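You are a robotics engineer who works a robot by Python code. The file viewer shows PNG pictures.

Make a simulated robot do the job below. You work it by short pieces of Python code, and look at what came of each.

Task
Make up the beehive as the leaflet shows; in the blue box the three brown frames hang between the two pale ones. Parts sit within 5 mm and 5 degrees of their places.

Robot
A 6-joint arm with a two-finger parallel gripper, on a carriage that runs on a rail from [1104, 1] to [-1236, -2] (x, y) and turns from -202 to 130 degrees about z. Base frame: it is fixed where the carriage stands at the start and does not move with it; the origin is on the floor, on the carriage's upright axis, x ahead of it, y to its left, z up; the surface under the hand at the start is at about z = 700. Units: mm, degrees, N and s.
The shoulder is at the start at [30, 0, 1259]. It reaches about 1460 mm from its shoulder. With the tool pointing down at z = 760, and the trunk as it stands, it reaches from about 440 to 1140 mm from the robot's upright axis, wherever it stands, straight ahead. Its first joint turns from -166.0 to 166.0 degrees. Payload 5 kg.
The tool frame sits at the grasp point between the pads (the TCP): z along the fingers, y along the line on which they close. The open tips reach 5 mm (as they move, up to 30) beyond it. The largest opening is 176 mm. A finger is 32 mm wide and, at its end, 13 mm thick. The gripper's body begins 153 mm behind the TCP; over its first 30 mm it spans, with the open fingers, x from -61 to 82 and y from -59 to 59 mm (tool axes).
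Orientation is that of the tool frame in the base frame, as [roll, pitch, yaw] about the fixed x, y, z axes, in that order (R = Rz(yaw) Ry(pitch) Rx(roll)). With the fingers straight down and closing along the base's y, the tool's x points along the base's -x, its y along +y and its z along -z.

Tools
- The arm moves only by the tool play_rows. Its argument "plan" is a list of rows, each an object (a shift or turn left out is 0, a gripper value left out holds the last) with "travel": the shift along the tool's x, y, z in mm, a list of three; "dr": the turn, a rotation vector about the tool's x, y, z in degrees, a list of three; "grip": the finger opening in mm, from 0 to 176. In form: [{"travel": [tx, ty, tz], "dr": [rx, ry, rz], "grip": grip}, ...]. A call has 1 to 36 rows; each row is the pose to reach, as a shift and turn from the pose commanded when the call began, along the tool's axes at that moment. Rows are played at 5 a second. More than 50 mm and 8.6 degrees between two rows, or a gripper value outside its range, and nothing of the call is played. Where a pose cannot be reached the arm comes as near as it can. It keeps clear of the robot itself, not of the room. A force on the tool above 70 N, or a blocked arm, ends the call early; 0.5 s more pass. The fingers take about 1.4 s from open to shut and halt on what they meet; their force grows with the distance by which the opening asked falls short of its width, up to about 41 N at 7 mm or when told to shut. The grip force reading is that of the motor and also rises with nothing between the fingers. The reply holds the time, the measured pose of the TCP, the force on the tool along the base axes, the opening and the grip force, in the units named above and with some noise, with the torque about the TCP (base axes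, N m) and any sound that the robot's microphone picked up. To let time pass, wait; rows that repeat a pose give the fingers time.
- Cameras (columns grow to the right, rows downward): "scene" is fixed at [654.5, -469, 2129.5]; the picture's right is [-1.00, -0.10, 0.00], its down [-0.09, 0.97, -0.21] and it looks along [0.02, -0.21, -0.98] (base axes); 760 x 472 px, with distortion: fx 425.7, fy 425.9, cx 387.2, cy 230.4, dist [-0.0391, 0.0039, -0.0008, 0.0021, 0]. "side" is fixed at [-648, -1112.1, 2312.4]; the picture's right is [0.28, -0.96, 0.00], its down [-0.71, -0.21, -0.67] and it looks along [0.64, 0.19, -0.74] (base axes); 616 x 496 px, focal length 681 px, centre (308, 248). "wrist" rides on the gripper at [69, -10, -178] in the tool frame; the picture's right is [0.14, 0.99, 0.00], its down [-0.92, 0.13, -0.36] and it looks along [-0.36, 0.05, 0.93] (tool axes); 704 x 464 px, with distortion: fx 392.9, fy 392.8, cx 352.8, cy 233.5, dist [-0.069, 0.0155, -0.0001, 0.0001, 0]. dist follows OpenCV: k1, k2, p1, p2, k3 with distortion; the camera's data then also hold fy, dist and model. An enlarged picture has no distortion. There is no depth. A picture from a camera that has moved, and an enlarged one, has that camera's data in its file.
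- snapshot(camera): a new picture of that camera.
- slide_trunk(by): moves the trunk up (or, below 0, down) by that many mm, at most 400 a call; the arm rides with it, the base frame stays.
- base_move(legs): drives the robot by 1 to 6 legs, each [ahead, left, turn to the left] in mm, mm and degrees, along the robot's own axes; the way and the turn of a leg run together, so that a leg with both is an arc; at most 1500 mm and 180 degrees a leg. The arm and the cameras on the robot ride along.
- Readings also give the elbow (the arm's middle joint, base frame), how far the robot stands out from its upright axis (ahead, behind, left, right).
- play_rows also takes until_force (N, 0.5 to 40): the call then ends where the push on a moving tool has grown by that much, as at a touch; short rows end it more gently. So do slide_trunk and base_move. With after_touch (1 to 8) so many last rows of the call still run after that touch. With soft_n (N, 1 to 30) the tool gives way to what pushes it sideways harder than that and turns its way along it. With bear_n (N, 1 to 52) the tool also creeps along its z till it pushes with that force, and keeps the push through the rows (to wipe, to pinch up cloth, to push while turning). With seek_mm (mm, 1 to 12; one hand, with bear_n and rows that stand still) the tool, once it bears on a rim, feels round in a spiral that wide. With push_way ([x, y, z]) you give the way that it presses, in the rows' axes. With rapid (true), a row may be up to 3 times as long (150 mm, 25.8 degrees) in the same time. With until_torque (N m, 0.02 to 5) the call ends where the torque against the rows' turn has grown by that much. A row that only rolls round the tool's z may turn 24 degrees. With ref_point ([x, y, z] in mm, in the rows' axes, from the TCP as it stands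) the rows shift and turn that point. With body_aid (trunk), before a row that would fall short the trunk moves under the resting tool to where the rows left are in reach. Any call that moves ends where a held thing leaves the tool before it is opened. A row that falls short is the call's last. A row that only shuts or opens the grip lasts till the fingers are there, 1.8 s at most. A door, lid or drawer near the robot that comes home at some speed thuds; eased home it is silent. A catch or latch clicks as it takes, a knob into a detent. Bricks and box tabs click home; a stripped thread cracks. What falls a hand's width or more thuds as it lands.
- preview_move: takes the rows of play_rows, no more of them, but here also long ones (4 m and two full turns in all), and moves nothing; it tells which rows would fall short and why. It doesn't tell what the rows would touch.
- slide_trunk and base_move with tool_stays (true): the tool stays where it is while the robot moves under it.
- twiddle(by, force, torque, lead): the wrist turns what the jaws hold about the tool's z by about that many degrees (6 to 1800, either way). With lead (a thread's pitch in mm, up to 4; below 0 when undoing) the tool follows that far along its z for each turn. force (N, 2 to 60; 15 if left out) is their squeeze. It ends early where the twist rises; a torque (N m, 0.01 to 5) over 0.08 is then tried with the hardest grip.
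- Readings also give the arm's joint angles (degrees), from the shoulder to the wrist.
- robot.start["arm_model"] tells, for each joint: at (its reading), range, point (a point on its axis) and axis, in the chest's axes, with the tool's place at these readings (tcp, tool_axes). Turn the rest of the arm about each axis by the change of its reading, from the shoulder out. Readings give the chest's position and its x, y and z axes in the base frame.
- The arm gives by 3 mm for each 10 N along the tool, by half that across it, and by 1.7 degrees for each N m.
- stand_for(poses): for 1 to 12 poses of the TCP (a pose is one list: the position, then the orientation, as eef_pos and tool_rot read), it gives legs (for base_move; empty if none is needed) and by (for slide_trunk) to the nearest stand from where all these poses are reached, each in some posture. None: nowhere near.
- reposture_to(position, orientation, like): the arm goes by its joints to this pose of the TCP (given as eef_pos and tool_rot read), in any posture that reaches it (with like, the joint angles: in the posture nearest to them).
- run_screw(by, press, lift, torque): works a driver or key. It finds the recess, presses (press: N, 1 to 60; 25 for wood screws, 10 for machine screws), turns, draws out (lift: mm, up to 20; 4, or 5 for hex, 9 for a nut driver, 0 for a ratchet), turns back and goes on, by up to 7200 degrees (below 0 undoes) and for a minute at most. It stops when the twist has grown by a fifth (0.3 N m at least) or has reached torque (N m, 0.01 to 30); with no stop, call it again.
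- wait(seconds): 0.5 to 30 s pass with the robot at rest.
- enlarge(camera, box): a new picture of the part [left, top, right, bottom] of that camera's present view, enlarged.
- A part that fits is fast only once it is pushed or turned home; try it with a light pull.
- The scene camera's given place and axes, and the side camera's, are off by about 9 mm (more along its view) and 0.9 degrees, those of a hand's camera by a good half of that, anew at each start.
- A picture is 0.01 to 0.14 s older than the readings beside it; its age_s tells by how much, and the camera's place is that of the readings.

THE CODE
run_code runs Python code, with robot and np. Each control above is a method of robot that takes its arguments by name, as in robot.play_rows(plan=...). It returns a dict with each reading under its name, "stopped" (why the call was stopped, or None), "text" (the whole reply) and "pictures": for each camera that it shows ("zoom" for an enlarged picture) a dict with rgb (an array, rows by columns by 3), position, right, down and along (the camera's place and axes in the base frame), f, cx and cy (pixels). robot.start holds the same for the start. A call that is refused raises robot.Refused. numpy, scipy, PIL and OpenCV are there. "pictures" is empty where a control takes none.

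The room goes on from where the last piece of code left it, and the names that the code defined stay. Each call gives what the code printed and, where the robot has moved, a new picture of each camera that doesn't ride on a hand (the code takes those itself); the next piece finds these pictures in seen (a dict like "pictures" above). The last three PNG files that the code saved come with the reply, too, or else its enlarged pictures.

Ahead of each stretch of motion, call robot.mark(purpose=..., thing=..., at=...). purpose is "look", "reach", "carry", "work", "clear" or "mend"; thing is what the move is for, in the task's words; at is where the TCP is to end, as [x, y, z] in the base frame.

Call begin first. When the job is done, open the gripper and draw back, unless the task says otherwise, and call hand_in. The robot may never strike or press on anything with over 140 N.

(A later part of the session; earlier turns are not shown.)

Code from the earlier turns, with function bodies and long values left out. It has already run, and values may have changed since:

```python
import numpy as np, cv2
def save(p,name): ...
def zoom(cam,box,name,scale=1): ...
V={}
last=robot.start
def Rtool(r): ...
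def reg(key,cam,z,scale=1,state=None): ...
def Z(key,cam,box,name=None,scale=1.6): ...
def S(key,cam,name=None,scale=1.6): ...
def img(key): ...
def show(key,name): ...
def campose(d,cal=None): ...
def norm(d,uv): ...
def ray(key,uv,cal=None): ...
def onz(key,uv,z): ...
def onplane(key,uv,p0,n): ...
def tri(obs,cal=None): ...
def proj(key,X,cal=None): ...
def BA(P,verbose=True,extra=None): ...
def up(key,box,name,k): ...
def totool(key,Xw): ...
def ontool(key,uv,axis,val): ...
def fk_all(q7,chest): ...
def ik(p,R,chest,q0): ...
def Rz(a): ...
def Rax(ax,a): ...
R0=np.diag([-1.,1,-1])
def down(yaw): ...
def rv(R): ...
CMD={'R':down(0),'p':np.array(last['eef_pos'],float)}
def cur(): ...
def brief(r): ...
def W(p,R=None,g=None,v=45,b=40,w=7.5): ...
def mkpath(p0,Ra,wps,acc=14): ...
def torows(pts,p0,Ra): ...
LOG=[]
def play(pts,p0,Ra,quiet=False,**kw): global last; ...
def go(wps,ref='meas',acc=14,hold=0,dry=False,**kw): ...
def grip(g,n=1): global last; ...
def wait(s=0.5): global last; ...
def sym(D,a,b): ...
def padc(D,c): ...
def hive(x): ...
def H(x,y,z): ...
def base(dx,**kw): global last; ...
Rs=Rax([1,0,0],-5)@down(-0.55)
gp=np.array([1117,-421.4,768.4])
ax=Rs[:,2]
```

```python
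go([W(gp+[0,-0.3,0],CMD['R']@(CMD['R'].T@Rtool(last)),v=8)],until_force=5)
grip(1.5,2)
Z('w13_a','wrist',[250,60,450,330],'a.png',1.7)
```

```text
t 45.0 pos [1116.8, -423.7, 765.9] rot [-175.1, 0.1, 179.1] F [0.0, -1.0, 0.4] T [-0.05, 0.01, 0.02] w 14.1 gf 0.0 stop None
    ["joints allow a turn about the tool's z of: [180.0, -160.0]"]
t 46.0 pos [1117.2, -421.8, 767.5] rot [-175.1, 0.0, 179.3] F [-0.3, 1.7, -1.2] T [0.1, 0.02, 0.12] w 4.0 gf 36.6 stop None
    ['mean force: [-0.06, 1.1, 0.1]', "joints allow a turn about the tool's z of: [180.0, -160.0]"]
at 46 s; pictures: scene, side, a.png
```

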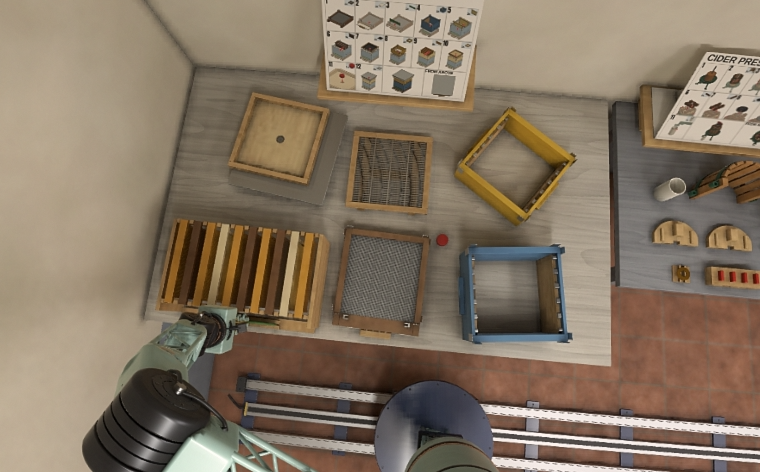

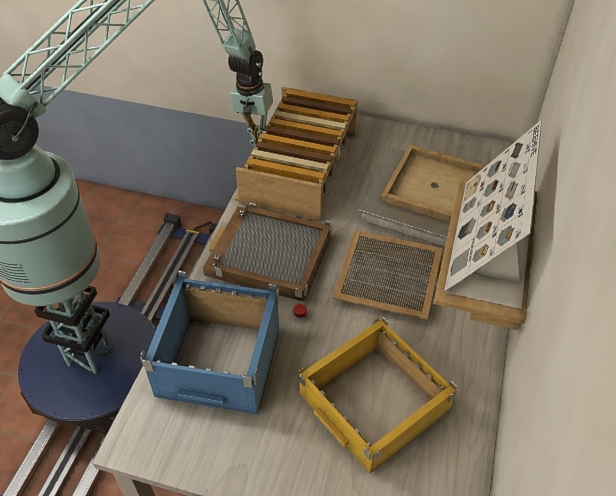

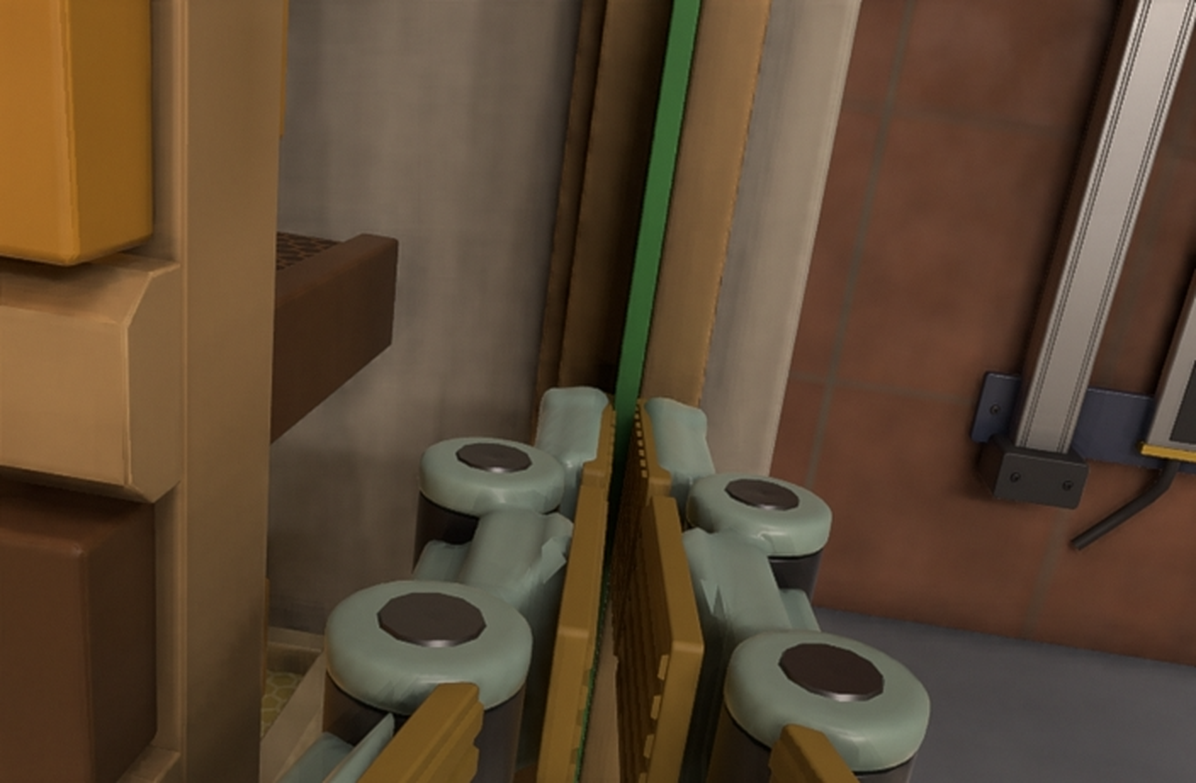

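```python
print(tri([('s11_b',(592,483)),('d11_a',(357,588))]),tri([('s11_b',(601,391)),('d11_a',(391,596))]),tri([('s11_a',(453,400)),('d11_a',(603,146))]))
zt=760
A=[onz('s11_a',uv,zt) for uv in [(497,339),(492,386),(572,346),(565,395)]]
B=[onz('s11_b',uv,zt) for uv in [(564,407),(558,454),(490,400),(485,447)]]
print(A,B)
SA=(A[0]+A[1])/2; SB=(B[0]+B[1])/2; SC=(SA+SB)/2; syaw=np.degrees(np.arctan2(*(SA-SB)[[1,0]]))
print(SC,syaw,np.linalg.norm(SA-SB))
robot.mark(purpose='carry',thing='green entrance strip',at=[SC[0],SC[1],795])
c=CMD['p'].copy()
go([W(c-ax*22,CMD['R'],v=6)],ref='cmd',until_force=12)
```

```text
(array([ 585.44, -458.87,  759.11]), [0.1, 0.1]) (array([ 584.99, -471.56,  759.87]), [0.5, 0.5]) (array([ 798.28, -465.66,  759.53]), [0.1, 0.1])
[array([ 792.79, -475.15,  760.  ]), array([ 792.74, -468.29,  760.  ]), array([ 781.59, -475.2 ,  760.  ]), array([ 781.81, -468.02,  760.  ])] [array([ 590.45, -469.24,  760.  ]), array([ 590.75, -462.43,  760.  ]), array([ 601.37, -469.2 ,  760.  ]), array([ 601.52, -462.41,  760.  ])]
[ 691.68 -468.78  760.  ] -1.6668687776652145 202.24676278656074
t 47.4 pos [1116.5, -419.4, 789.4] rot [-174.9, 0.1, 179.1] F [0.8, 0.4, 0.1] T [0.0, 0.03, 0.01] w 4.0 gf 35.8 stop None
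    ["joints allow a turn about the tool's z of: [190.0, -160.0]"]
at 47 s; pictures: scene, side
```

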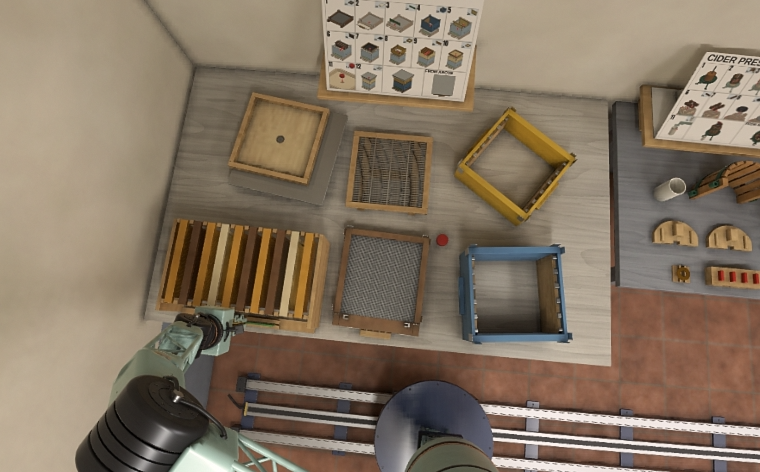

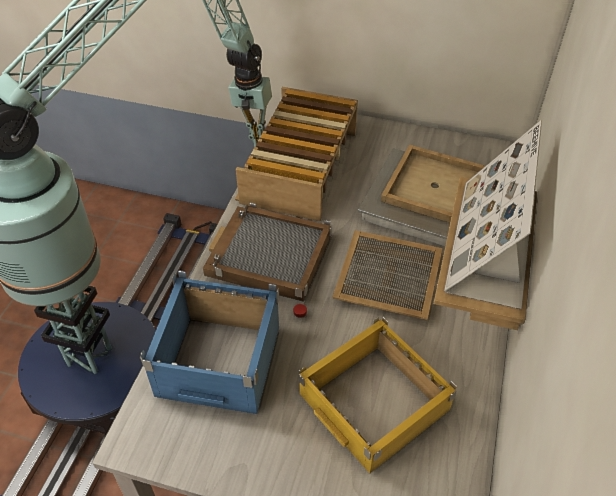

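```python
Rg=down(-1.67)
wp=[W([1112,-384,832],Rs,v=30,b=30),W([750,-384,838],Rg,b=50),W([SC[0],SC[1],838],Rg,b=20,v=30),W([SC[0],SC[1],823],Rg,v=12)]
go(wp,ref='cmd',dry=True)
go(wp,ref='cmd',hold=2)
S('w14','wrist','a.png',1.7)
Z('d14_a','side',[200,175,280,290],'b.png',1.8)
Z('s14_a','scene',[325,290,435,345],'c.png',1.6)
```

```text
16 rows; every row is in reach
t 51.1 pos [787.0, -308.9, 758.8] rot [173.7, -14.3, -179.7] F [16.9, -8.3, 3.7] T [1.58, 2.87, -0.13] w 0.0 gf 28.5 stop stopped in row 8: the force on the tool passed its limit at 105 N (the readings are from after the stop); the commanded pose is now the measured one
    ["joints allow a turn about the tool's z of: [170.0, -190.0]", 'stops so far: 1, the hardest at 105 N', 'stopped in row 8: the force on the tool passed its limit at 105 N (the readings are from after the stop); the commanded pose is now the measured one']
at 52 s; hardest force stop 105 N; pictures: scene, side, a.png, b.png, c.png
```

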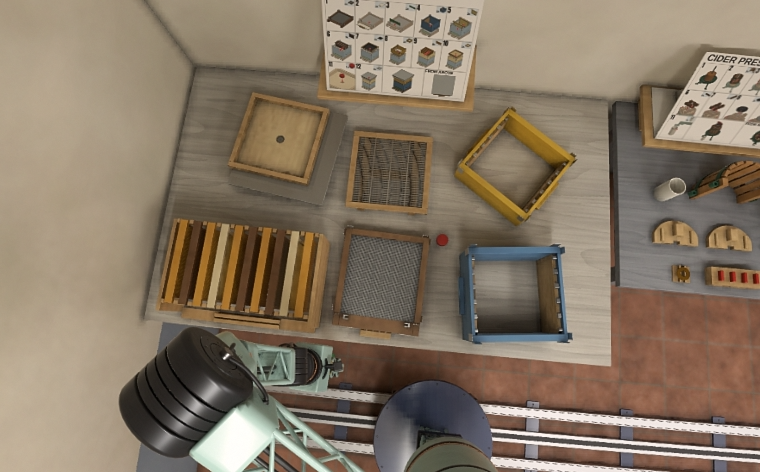

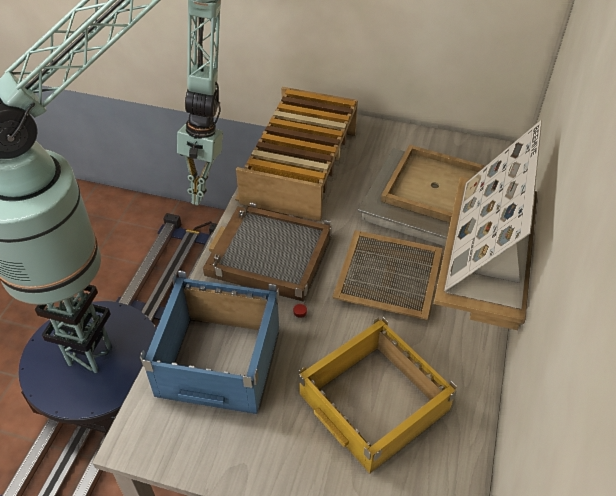

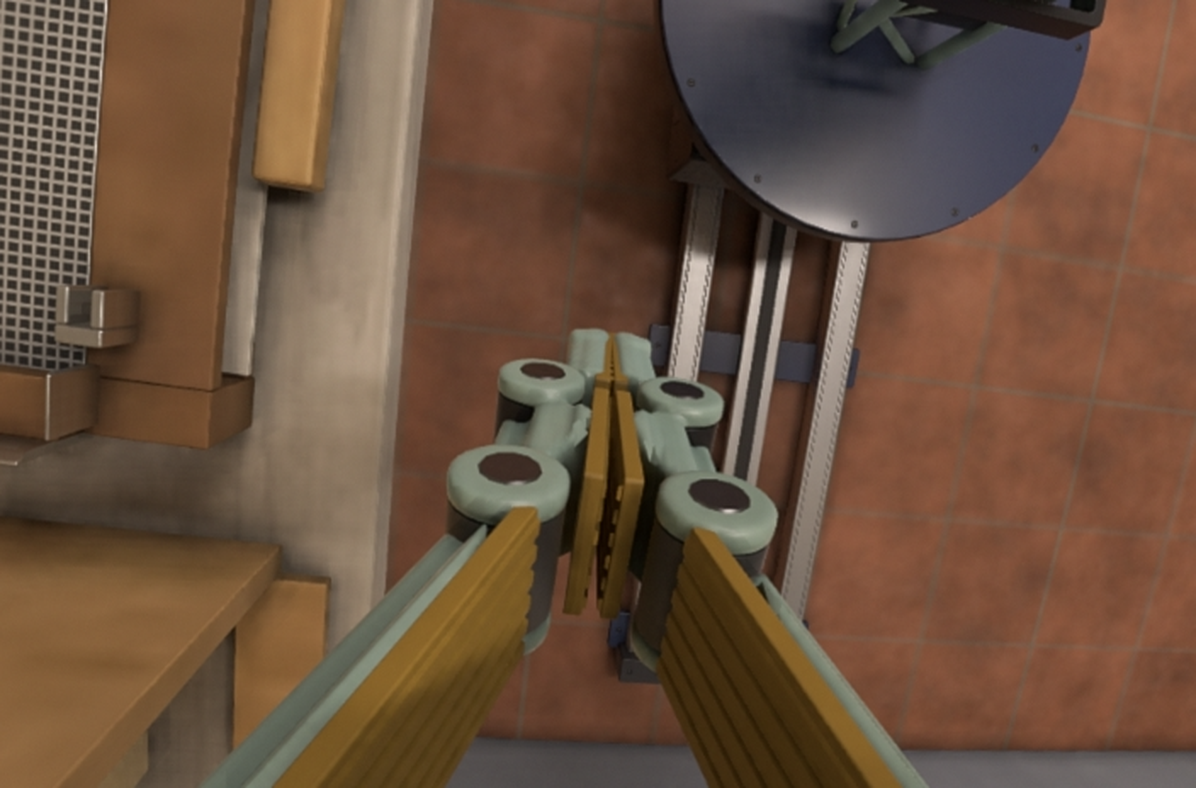

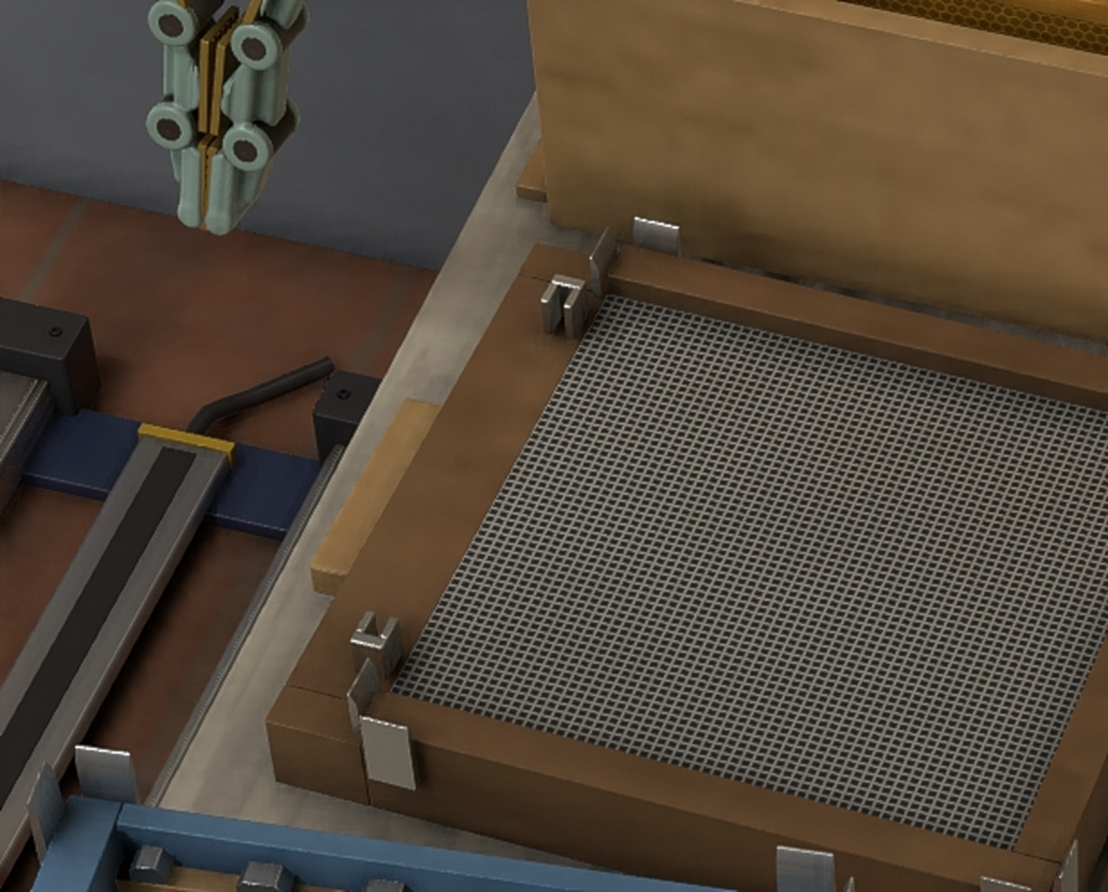

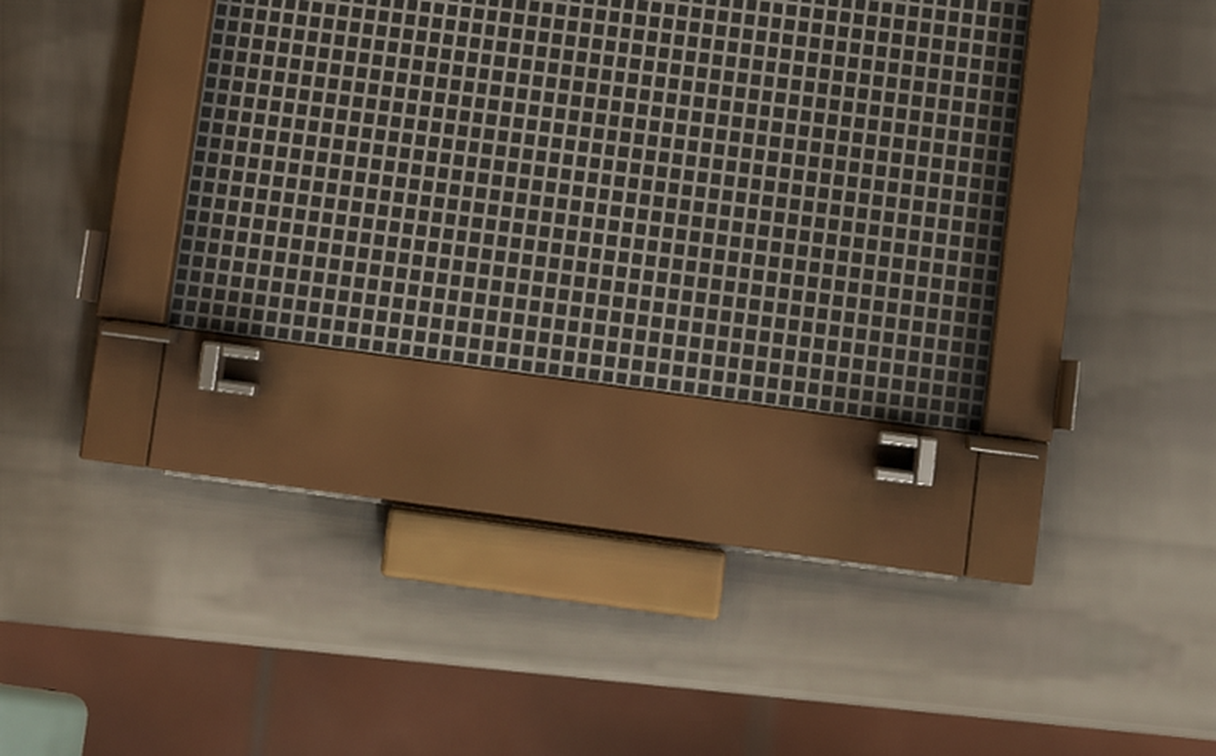

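```python
print(last['text'])
print(LOG[-2])
def greens(key):
    a=V[key]['rgb'].astype(int); m=(a[...,1]>a[...,0]*1.35)&(a[...,1]>a[...,2]*1.35)&(a[...,1]>30)
    n,lab,st,cen=cv2.connectedComponentsWithStats(m.astype(np.uint8))
    return [(st[i].tolist()) for i in range(1,n) if st[i,4]>2]
S('s15','scene','a.png',1.6); S('d15','side','b.png',1.8)
print(greens('s15'),greens('d15'),greens('w14'))
Z('s15_a','scene',[130,290,450,472],'c.png',1.6)
```

```text
time: 51.1
eef_pos: [787.0, -308.9, 758.8]
tool_rot: [173.7, -14.3, -179.7]
wrist_force: [16.9, -8.3, 3.7]
ft_torque: [1.58, 2.87, -0.13]
grip_width: 0.0
grasp_force: 28.5
joint angles: [39.5, 59.4, 0.0, 131.1, -44.3, 5.9, 5.5]
elbow: [898.5, -368.7, 1549.6]
joints allow a turn about the tool's z of: [170.0, -190.0]
trunk travel left (down, up): [-233.0, 117.0]
robot x, y, heading: [418.5, -1.0, 0.1]
stands out: [915.0, 1886.0, 344.0, 466.0]
chest position: [424.2, -3.5, 1262.2]
chest axes: [[1.0, -0.0002, -0.0049], [0.0002, 1.0, 0.004], [0.0049, -0.004, 1.0]]
stops so far: 1, the hardest at 105 N
stopped in row 8: the force on the tool passed its limit at 105 N (the readings are from after the stop); the commanded pose is now the measured one
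time: 47.4
eef_pos: [1116.5, -419.4, 789.4]
tool_rot: [-174.9, 0.1, 179.1]
wrist_force: [0.8, 0.4, 0.1]
ft_torque: [0.0, 0.03, 0.01]
grip_width: 4.0
grasp_force: 35.8
joint angles: [30.3, 59.2, 0.0, 102.3, -15.6, 16.4, -14.6]
elbow: [951.4, -294.1, 1551.3]
joints allow a turn about the tool's z of: [190.0, -160.0]
trunk travel left (down, up): [-226.0, 124.0]
robot x, y, heading: [417.5, 3.2, 0.1]
stands out: [914.0, 1887.0, 350.0, 465.0]
chest position: [421.1, -0.1, 1260.3]
chest axes: [[1.0, -0.0013, -0.0001], [0.0013, 1.0, 0.0001], [0.0001, -0.0001, 1.0]]
[[711, 182, 7, 4, 16], [689, 191, 7, 4, 18]] [] []
at 52 s; pictures: a.png, b.png, c.png
```

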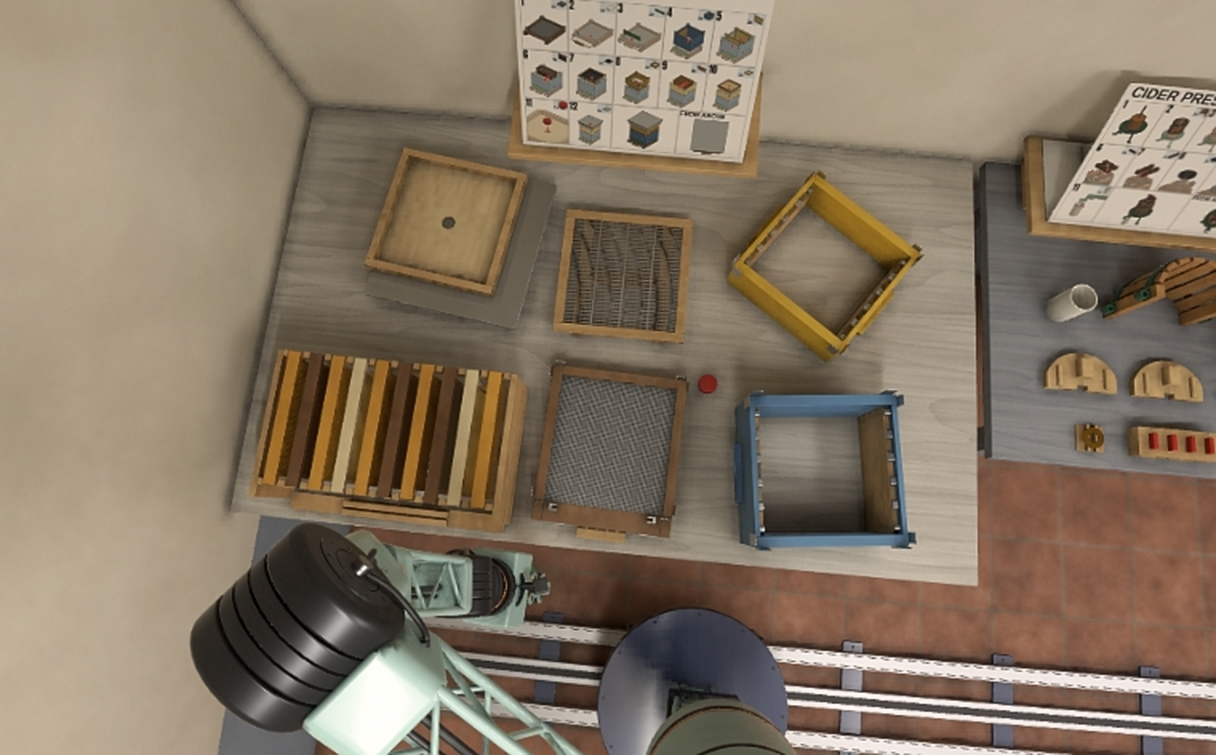

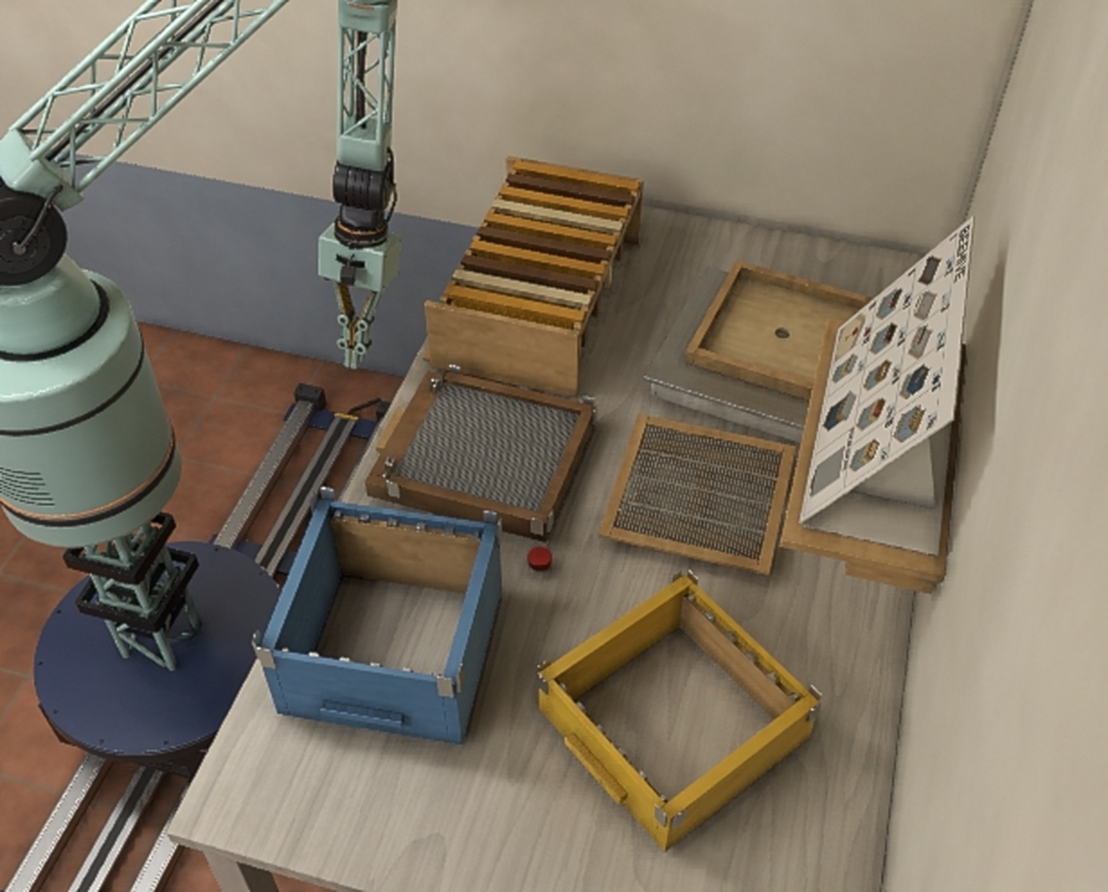

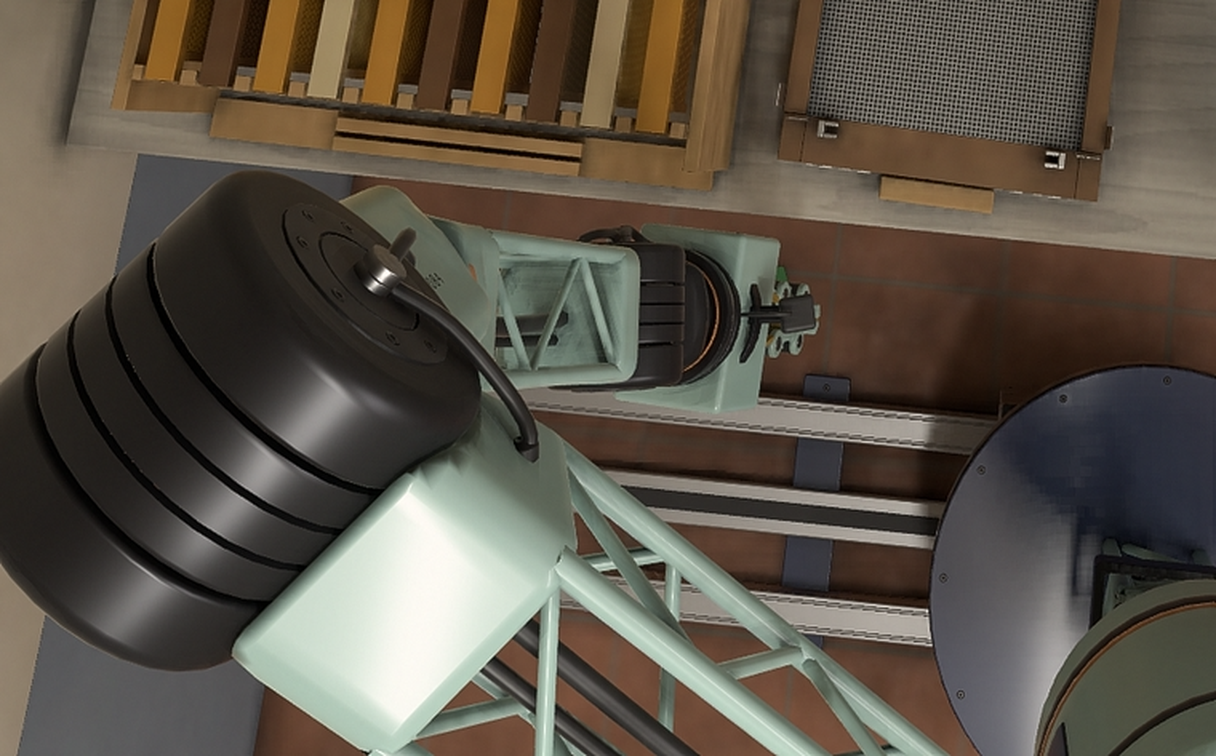

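```python
wait(1.0)
print(last['text'])
Z('s16_a','scene',[280,335,380,400],'a.png',1.6)
S('w16','wrist','b.png',1.7)
print(greens('w16'))
Z('d16_a','side',[120,170,260,310],'c.png',1.8)
```

```text
t 53.4 pos [798.6, -318.9, 782.2] rot [175.2, -12.8, -179.8] F [-0.3, 0.3, -0.2] T [-0.04, 0.0, -0.01] w 0.0 gf 29.1 stop None
    ['mean force: [-0.28, -0.12, -0.02]', 'stops so far: 1, the hardest at 105 N']
time: 53.4
eef_pos: [798.6, -318.9, 782.2]
tool_rot: [175.2, -12.8, -179.8]
wrist_force: [-0.3, 0.3, -0.2]
mean force: [-0.28, -0.12, -0.02]
ft_torque: [-0.04, 0.0, -0.01]
grip_width: 0.0
grasp_force: 29.1
joint angles: [39.4, 57.2, 0.0, 131.6, -47.5, 6.1, 8.8]
elbow: [893.2, -364.3, 1579.0]
trunk travel left (down, up): [-233.0, 117.0]
robot x, y, heading: [423.8, -2.9, -0.1]
stands out: [911.0, 1890.0, 350.0, 453.0]
chest position: [423.0, -0.3, 1262.9]
chest axes: [[1.0, -0.0024, 0.0], [0.0024, 1.0, 0.0], [0.0, 0.0, 1.0]]
stops so far: 1, the hardest at 105 N
[]
at 53 s; pictures: scene, side, a.png, b.png, c.png
```

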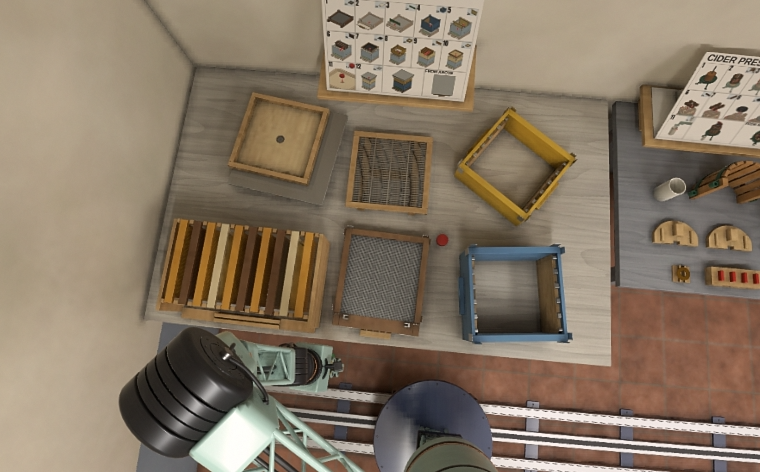

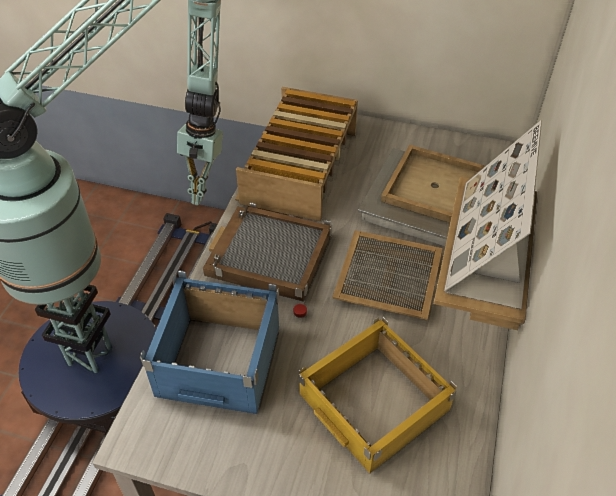

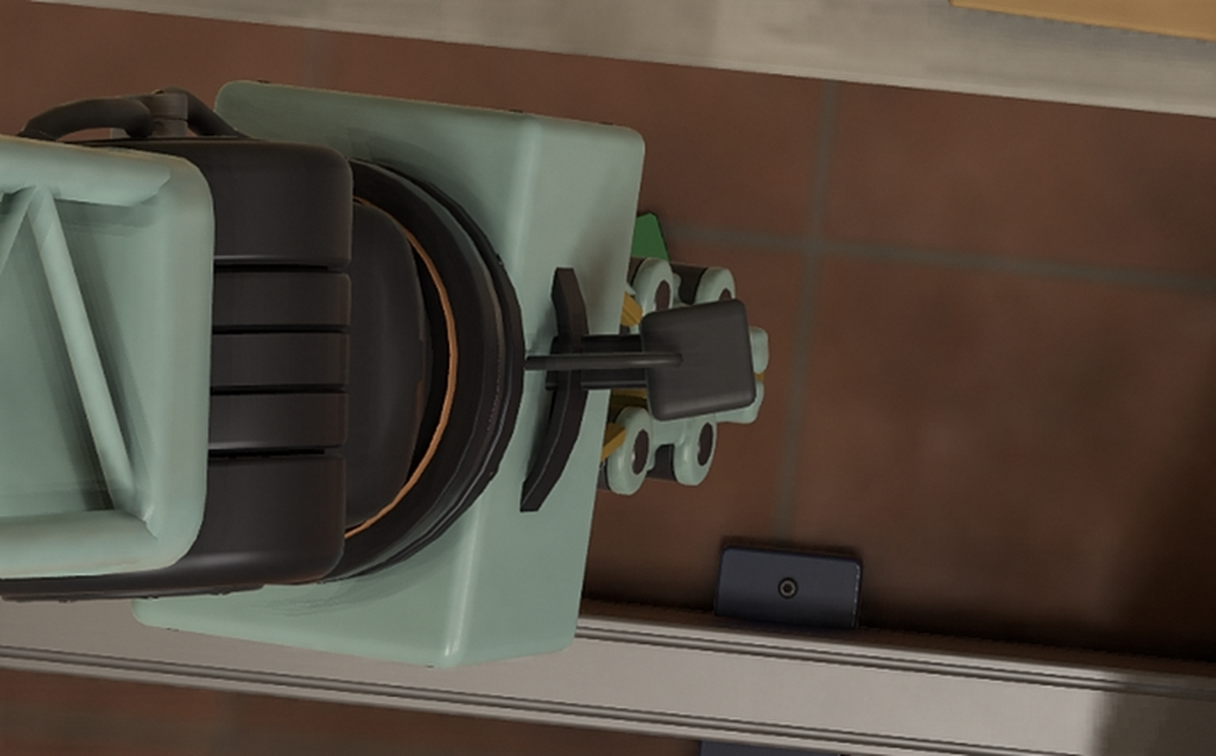

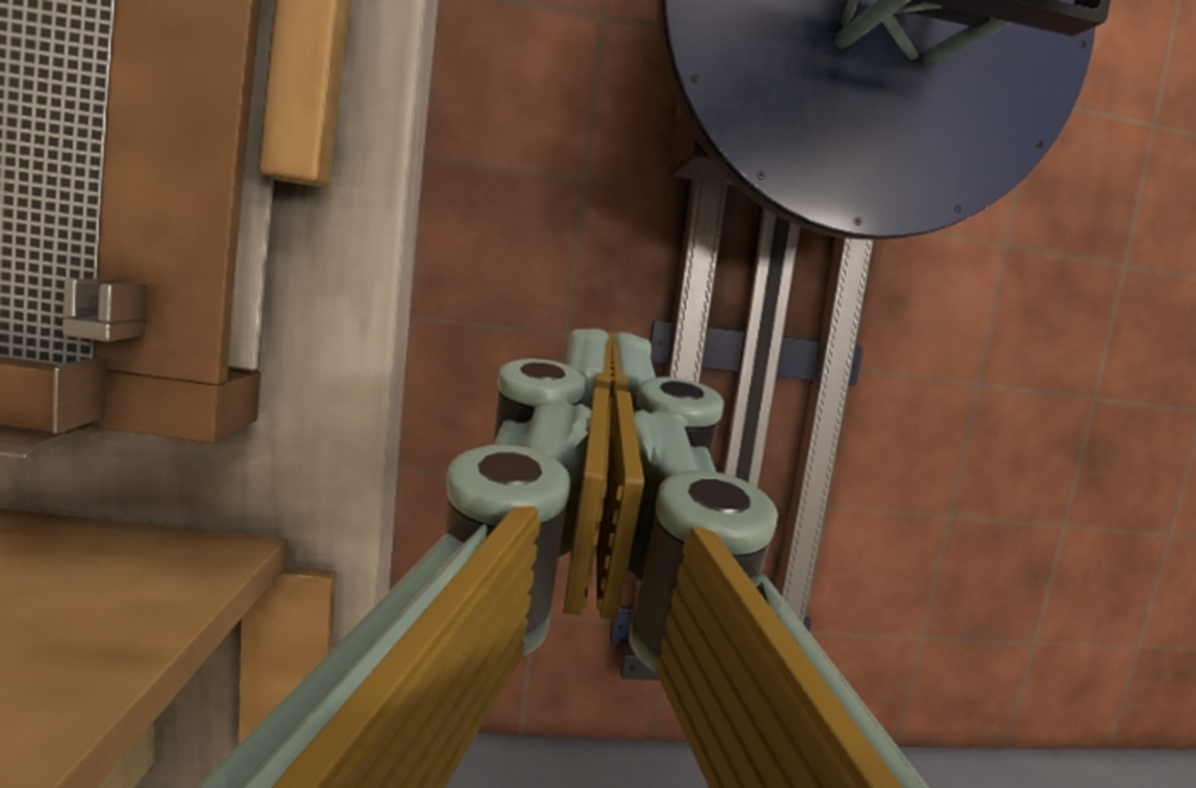

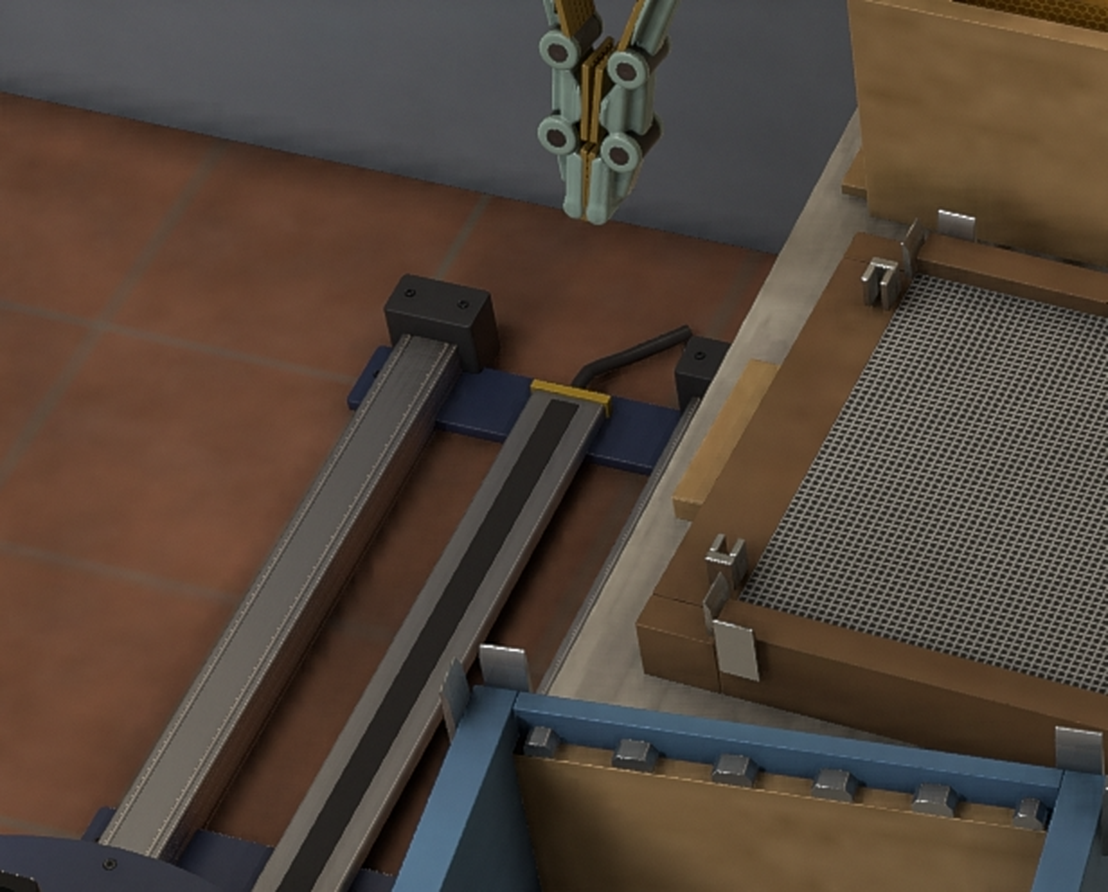

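```python
def jpath(pts,q0,chest):
    Q=[];q=np.array(q0,float);E=[]
    for p,R,g in pts:
        q,e=ik(p,R,chest,q); Q.append(q); E.append(e)
    return np.array(Q),np.array(E)
pts=mkpath(np.array([1116.5,-419.4,789.4]),Rs,wp)
Q,E=jpath(pts,[30.3, 59.2, 0.0, 102.3, -15.6, 16.4, -14.6],[421,0,1260])
for i,(q,e) in enumerate(zip(Q,E)): print(i+1,pts[i][0],np.round(q,1),round(e,1))
print(onz('s16_a',(652,212),4),onz('s16_a',(668,257),4),onz('s16_a',(634,222),4))
print('table edge',onz('s16_a',(100,8),703),onz('s16_a',(1200,115),703))
print('rail',onz('s16_a',(600,617),60),onz('s16_a',(1200,668),60),onz('s16_a',(722,548),10),onz('s16_a',(860,560),10))
```

```text
1 [1115.86 -414.37  795.45] [ 30.1  58.6   0.  103.1 -15.5  16.3 -14.7] 0.0
2 [1113.97 -400.58  812.05] [ 29.3  57.    0.  104.7 -15.6  16.5 -13.9] 0.0
3 [1097.14 -385.63  830.29] [ 29.   54.7   0.  108.1 -15.9  15.4 -13.1] 0.0
4 [1056.81 -384.    832.91] [ 30.7  53.4   0.  112.8 -17.5  12.2 -12.9] 0.0
5 [1012.16 -384.    833.65] [ 32.9  52.3   0.  117.6 -20.7   8.7 -11.6] 0.0
6 [ 967.5  -384.    834.39] [ 35.4  51.5   0.  122.1 -27.8   5.3  -6.7] 0.0
7 [ 922.85 -384.    835.14] [ 38.1  50.8   0.  126.4 -55.2   2.3  18.2] 0.0
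8 [ 878.2  -384.    835.88] [  41.2   50.4    0.   130.4 -145.3    2.4  105.4] 0.0
9 [ 833.55 -384.    836.62] [  44.3   50.1    0.   133.9 -164.     4.8  121.2] 2.8
10 [ 788.98 -384.53  837.35] [  47.5   49.9    0.   136.9 -164.     6.7  118.2] 8.8
11 [ 754.26 -394.92  837.8 ] [  51.1   49.9    0.   138.2 -164.     7.5  114.7] 11.7
12 [ 731.05 -413.33  837.98] [  54.6   49.9    0.   137.9 -164.     7.1  111.2] 11.6
13 [ 713.37 -437.25  838.  ] [  58.    49.8    0.   136.8 -164.     6.   107.8] 9.8
14 [ 698.46 -458.93  837.93] [  60.8   49.9    0.   135.5 -164.     4.9  104.9] 8.0
15 [ 692.17 -468.06  830.46] [  61.9   50.7    0.   134.7 -164.     4.9  103.8] 8.0
16 [ 691.68 -468.78  823.  ] [  61.9   51.5    0.   134.5 -164.     5.4  103.9] 8.8
[ 904.29 -292.53    4.  ] [ 895.3  -274.93    4.  ] [ 911.4  -287.74    4.  ]
table edge [ 987.18 -392.56  703.  ] [ 668.58 -393.17  703.  ]
rail [ 899.45 -137.68   60.  ] [ 654.5  -141.55   60.  ] [ 858.01 -161.61   10.  ] [ 800.07 -162.4    10.  ]
at 53 s; pictures: none, as the robot has not moved
```

```python
def check(pts,q0=None,chest=None,minb=11,maxd=11,verbose=True):
    q0=np.array(last['joint angles'] if q0 is None else q0); chest=last['chest position'] if chest is None else chest
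    Q,E=jpath(pts,q0,chest); d=np.abs(np.diff(np.vstack([Q[:1],Q]),axis=0)).max(axis=0)
    ok=np.abs(Q[:,5]).min()>=minb and d.max()<=maxd and E.max()<0.5 and np.abs(Q[0]-q0).max()<maxd
    if verbose or not ok: print('check',ok,len(pts),'rows; min bend',np.abs(Q[:,5]).min().round(1),'max step',d.round(1),'err',E.max().round(1),'end',Q[-1].round(0),'elbow range',Q[:,3].min().round(0),Q[:,3].max().round(0))
    return ok,Q
def go(wps,ref='cmd',acc=12,hold=0,dry=False,minb=11,maxd=11,**kw):
    p0,Ra=cur() if ref=='meas' else (CMD['p'].copy(),CMD['R'].copy())
    pts=mkpath(p0,Ra,wps,acc); pts+= [pts[-1]]*hold
    ok,Q=check(pts,minb=minb,maxd=maxd,verbose=dry)
    if dry: return pts,Q
    assert ok,'path fails the joint check'
    return play(pts,p0,Ra,**kw)
def jpts(qs,ns,g=None):
    q0=np.array(last['joint angles'],float); ch=np.array(last['chest position']); pa,Ra_,_=fk_all(q0,ch)
    from scipy.interpolate import PchipInterpolator
    K=np.vstack([q0]+list(qs)); s=np.r_[0,np.cumsum(ns)]; f=PchipInterpolator(s,K,axis=0); N=int(s[-1]); out=[]
    for i in range(1,N+1):
        t=i/N; e=t-np.sin(2*np.pi*t)/(2*np.pi)*0.7
        p,R,_=fk_all(f(e*N),ch)
        out.append((CMD['p']+CMD['R']@Ra_.T@(p-pa),CMD['R']@Ra_.T@R,g))
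    return out
CMD['p'],CMD['R']=cur()
print(fk_all(last['joint angles'],np.array(last['chest position']))[0])
for bx in [150,200,250]:
  for yaw in [27,-153]:
    print(bx,yaw,ik(np.array([984,-229,30]),down(yaw),[bx,0,1030],[17,100,0,60,0,20,-44]))
qt,e=ik(np.array([984+223,-229,790]),down(27),last['chest position'],[17,60,0,100,0,20,-44]); print(qt,e)
pts=jpts([qt],[22],g=60)
for p,R,g in pts: print(p,rv(R@R0.T))
check(pts,minb=5)
```

```text
[ 798.66 -318.    781.57]
150 27 (array([ 15.9 , 109.48,   0.  ,  45.66,  -0.  ,  24.86, -42.89]), np.float64(5.299861524122781e-13))
150 -153 (array([  17.95,  107.88,    0.  ,   51.34, -164.  ,  -18.77,  -60.01]), np.float64(30.927402652304433))
200 27 (array([ 16.89, 106.67,   0.  ,  56.58,  -0.  ,  16.75, -43.88]), np.float64(1.3033082148920795e-13))
200 -153 (array([  18.42,  105.97,    0.  ,   59.62, -164.  ,  -13.07,  -60.96]), np.float64(21.506214070190666))
250 27 (array([ 18.02, 104.95,   0.  ,  65.27,  -0.01,   9.79, -45.  ]), np.float64(5.742163943242993e-13))
250 -153 (array([  18.99,  104.67,    0.  ,   66.78, -164.  ,   -7.78,  -61.83]), np.float64(12.792968234963563))
[ 16.87  59.91   0.   100.08  -0.    20.01 -43.87] 5.188262012067633e-13
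[ 803.73 -320.42  781.4 ] [ 4.52 12.7   0.04]
[ 809.82 -322.13  780.5 ] [ 4.24 12.58  0.49]
[ 817.76 -324.18  779.4 ] [ 3.9  12.42  1.06]
[ 828.33 -326.63  778.05] [ 3.46 12.21  1.82]
[ 842.12 -329.33  776.49] [ 2.92 11.92  2.79]
[ 859.54 -331.97  774.81] [ 2.31 11.55  3.99]
[ 880.71 -334.08  773.18] [ 1.64 11.09  5.42]
[ 905.49 -335.05  771.79] [ 0.97 10.52  7.07]
[ 933.44 -334.28  770.84] [0.34 9.84 8.89]
[ 963.82 -331.29  770.49] [-0.19  9.05 10.84]
[ 995.67 -325.8   770.83] [-0.6   8.15 12.87]
[1027.87 -317.85  771.88] [-0.86  7.17 14.93]
[1059.24 -307.83  773.59] [-0.97  6.13 16.95]
[1088.69 -296.38  775.8 ] [-0.97  5.08 18.86]
[1115.29 -284.32  778.32] [-0.87  4.05 20.62]
[1138.39 -272.51  780.93] [-0.72  3.1  22.17]
[1157.66 -261.7   783.42] [-0.54  2.27 23.5 ]
[1173.11 -252.4   785.64] [-0.37  1.56 24.57]
[1185.05 -244.81  787.49] [-0.22  1.   25.42]
[1194.08 -238.82  788.98] [-0.1   0.56 26.06]
[1201.05 -234.07  790.17] [ 0.    0.21 26.57]
[1206.94 -229.95  791.22] [ 0.09 -0.08 26.99]
check True 22 rows; min bend 6.3 max step [1.7 0.2 0.  2.4 3.6 1.1 4. ] err 0.0 end [ 17.  60.   0. 100.   0.  20. -44.] elbow range 100.0 131.0
at 53 s; pictures: none, as the robot has not moved
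```

```python
robot.mark(purpose='mend',thing='green entrance strip (fallen on the floor)',at=[984,-229,30])
pts=jpts([qt],[26],g=60)
play(pts,CMD['p'].copy(),CMD['R'].copy())
print(last['joint angles'],last['trunk travel left (down, up)'],CMD['p'])
Z('s17_a','scene',[270,335,370,410],'a.png',1.6)
```

```text
t 59.5 pos [1206.5, -228.4, 792.3] rot [-180.0, 0.3, -152.8] F [0.9, -0.1, 0.4] T [0.0, -0.02, 0.01] w 59.8 gf 0.0 stop None
    ["joints allow a turn about the tool's z of: [210.0, -130.0]", 'stops so far: 1, the hardest at 105 N']
[16.8, 59.7, 0.0, 100.4, 0.0, 19.7, -44.1] [-233.0, 117.0] [1206.94 -229.95  791.22]
at 60 s; pictures: scene, side, a.png
```

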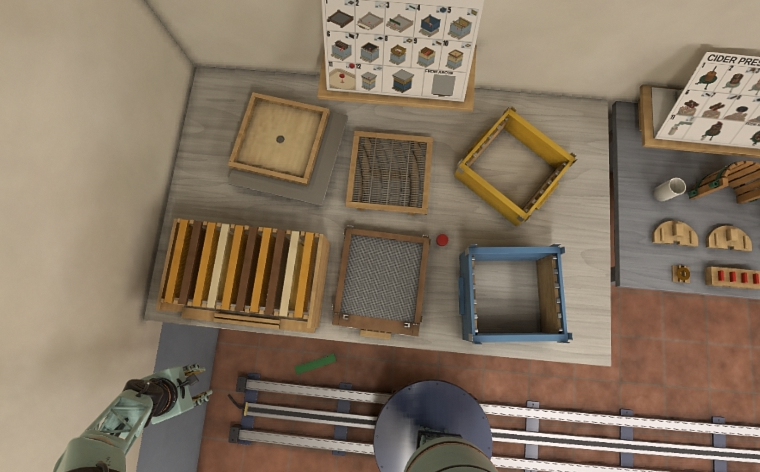

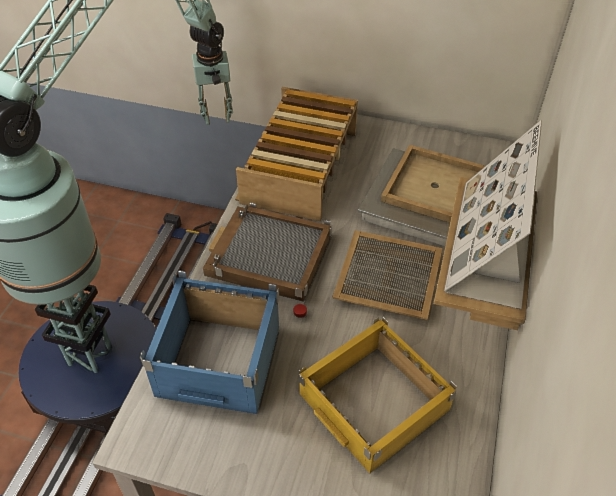

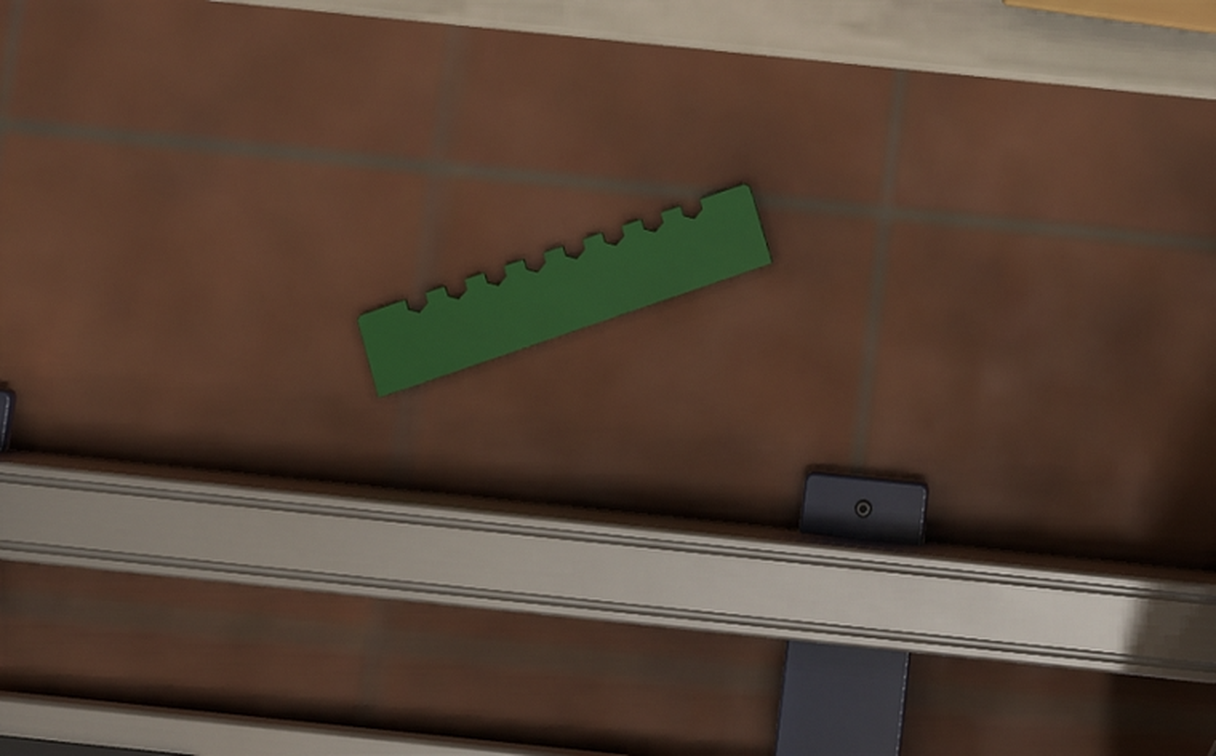

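```python
C=[onz('s17_a',uv,4) for uv in [(358,318),(379,397),(772,262),(748,182)]]; print(C)
gc=np.mean(C,axis=0); gy=np.degrees(np.arctan2(*(C[1]-C[2])[[1,0]])); print(gc,gy,np.linalg.norm(C[1]-C[2]),np.linalg.norm(C[1]-C[0]))
for bx in [130,160,190]:
    print(bx,[ik(np.array([gc[0],gc[1],z]),down(gy),[bx,0,1030],[17,80,0,80,0,20,-44])[0][[1,3,5]].round(0).tolist() for z in [560,400,250,100,30]])
def trunk(by,**kw):
    global last
    c0=np.array(last['chest position']); last=robot.slide_trunk(by=by,**kw); brief(last); print(last['chest position'],last['trunk travel left (down, up)'])
    if not kw.get('tool_stays'): CMD['p']=CMD['p']+np.array(last['chest position'])-c0
    print('cmd',CMD['p'])
base(-263)
trunk(-228)
```

```text
[array([1085.29, -211.56,    4.  ]), array([1069.94, -176.11,    4.  ]), array([ 887.18, -256.94,    4.  ]), array([ 903.45, -293.25,    4.  ])]
[ 986.46 -234.47    4.  ] 23.85927577718613 199.83893187541636 38.63907633955029
130 [[63.0, 89.0, 28.0], [75.0, 83.0, 22.0], [88.0, 71.0, 21.0], [103.0, 53.0, 24.0], [112.0, 39.0, 30.0]]
160 [[61.0, 94.0, 25.0], [74.0, 87.0, 19.0], [87.0, 76.0, 17.0], [101.0, 59.0, 20.0], [109.0, 47.0, 24.0]]
190 [[60.0, 98.0, 22.0], [73.0, 92.0, 15.0], [86.0, 81.0, 13.0], [100.0, 65.0, 16.0], [107.0, 54.0, 19.0]]
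t 61.6 pos [949.4, -225.8, 792.3] rot [-179.9, 0.2, -152.6] F [0.0, -0.3, 0.2] T [0.0, -0.02, -0.03] w 59.8 gf 0.2 stop None
    ['stops so far: 1, the hardest at 105 N']
[163.6, 1.7, 0.2] [165.9, 0.1, 1262.2] [[1.0, 0.0006, 0.0001], [-0.0006, 1.0, 0.0], [-0.0001, 0.0, 1.0]]
cmd [ 949.74 -229.65  790.52]
t 64.9 pos [949.3, -226.3, 564.6] rot [-179.9, 0.2, -152.6] F [-0.2, -0.1, -0.7] T [0.0, -0.03, 0.0] w 59.8 gf 0.1 stop None
    ['stops so far: 1, the hardest at 105 N']
[164.6, 1.2, 1037.1] [-2.0, 348.0]
cmd [ 948.44 -228.55  565.42]
at 65 s; pictures: scene, side
```

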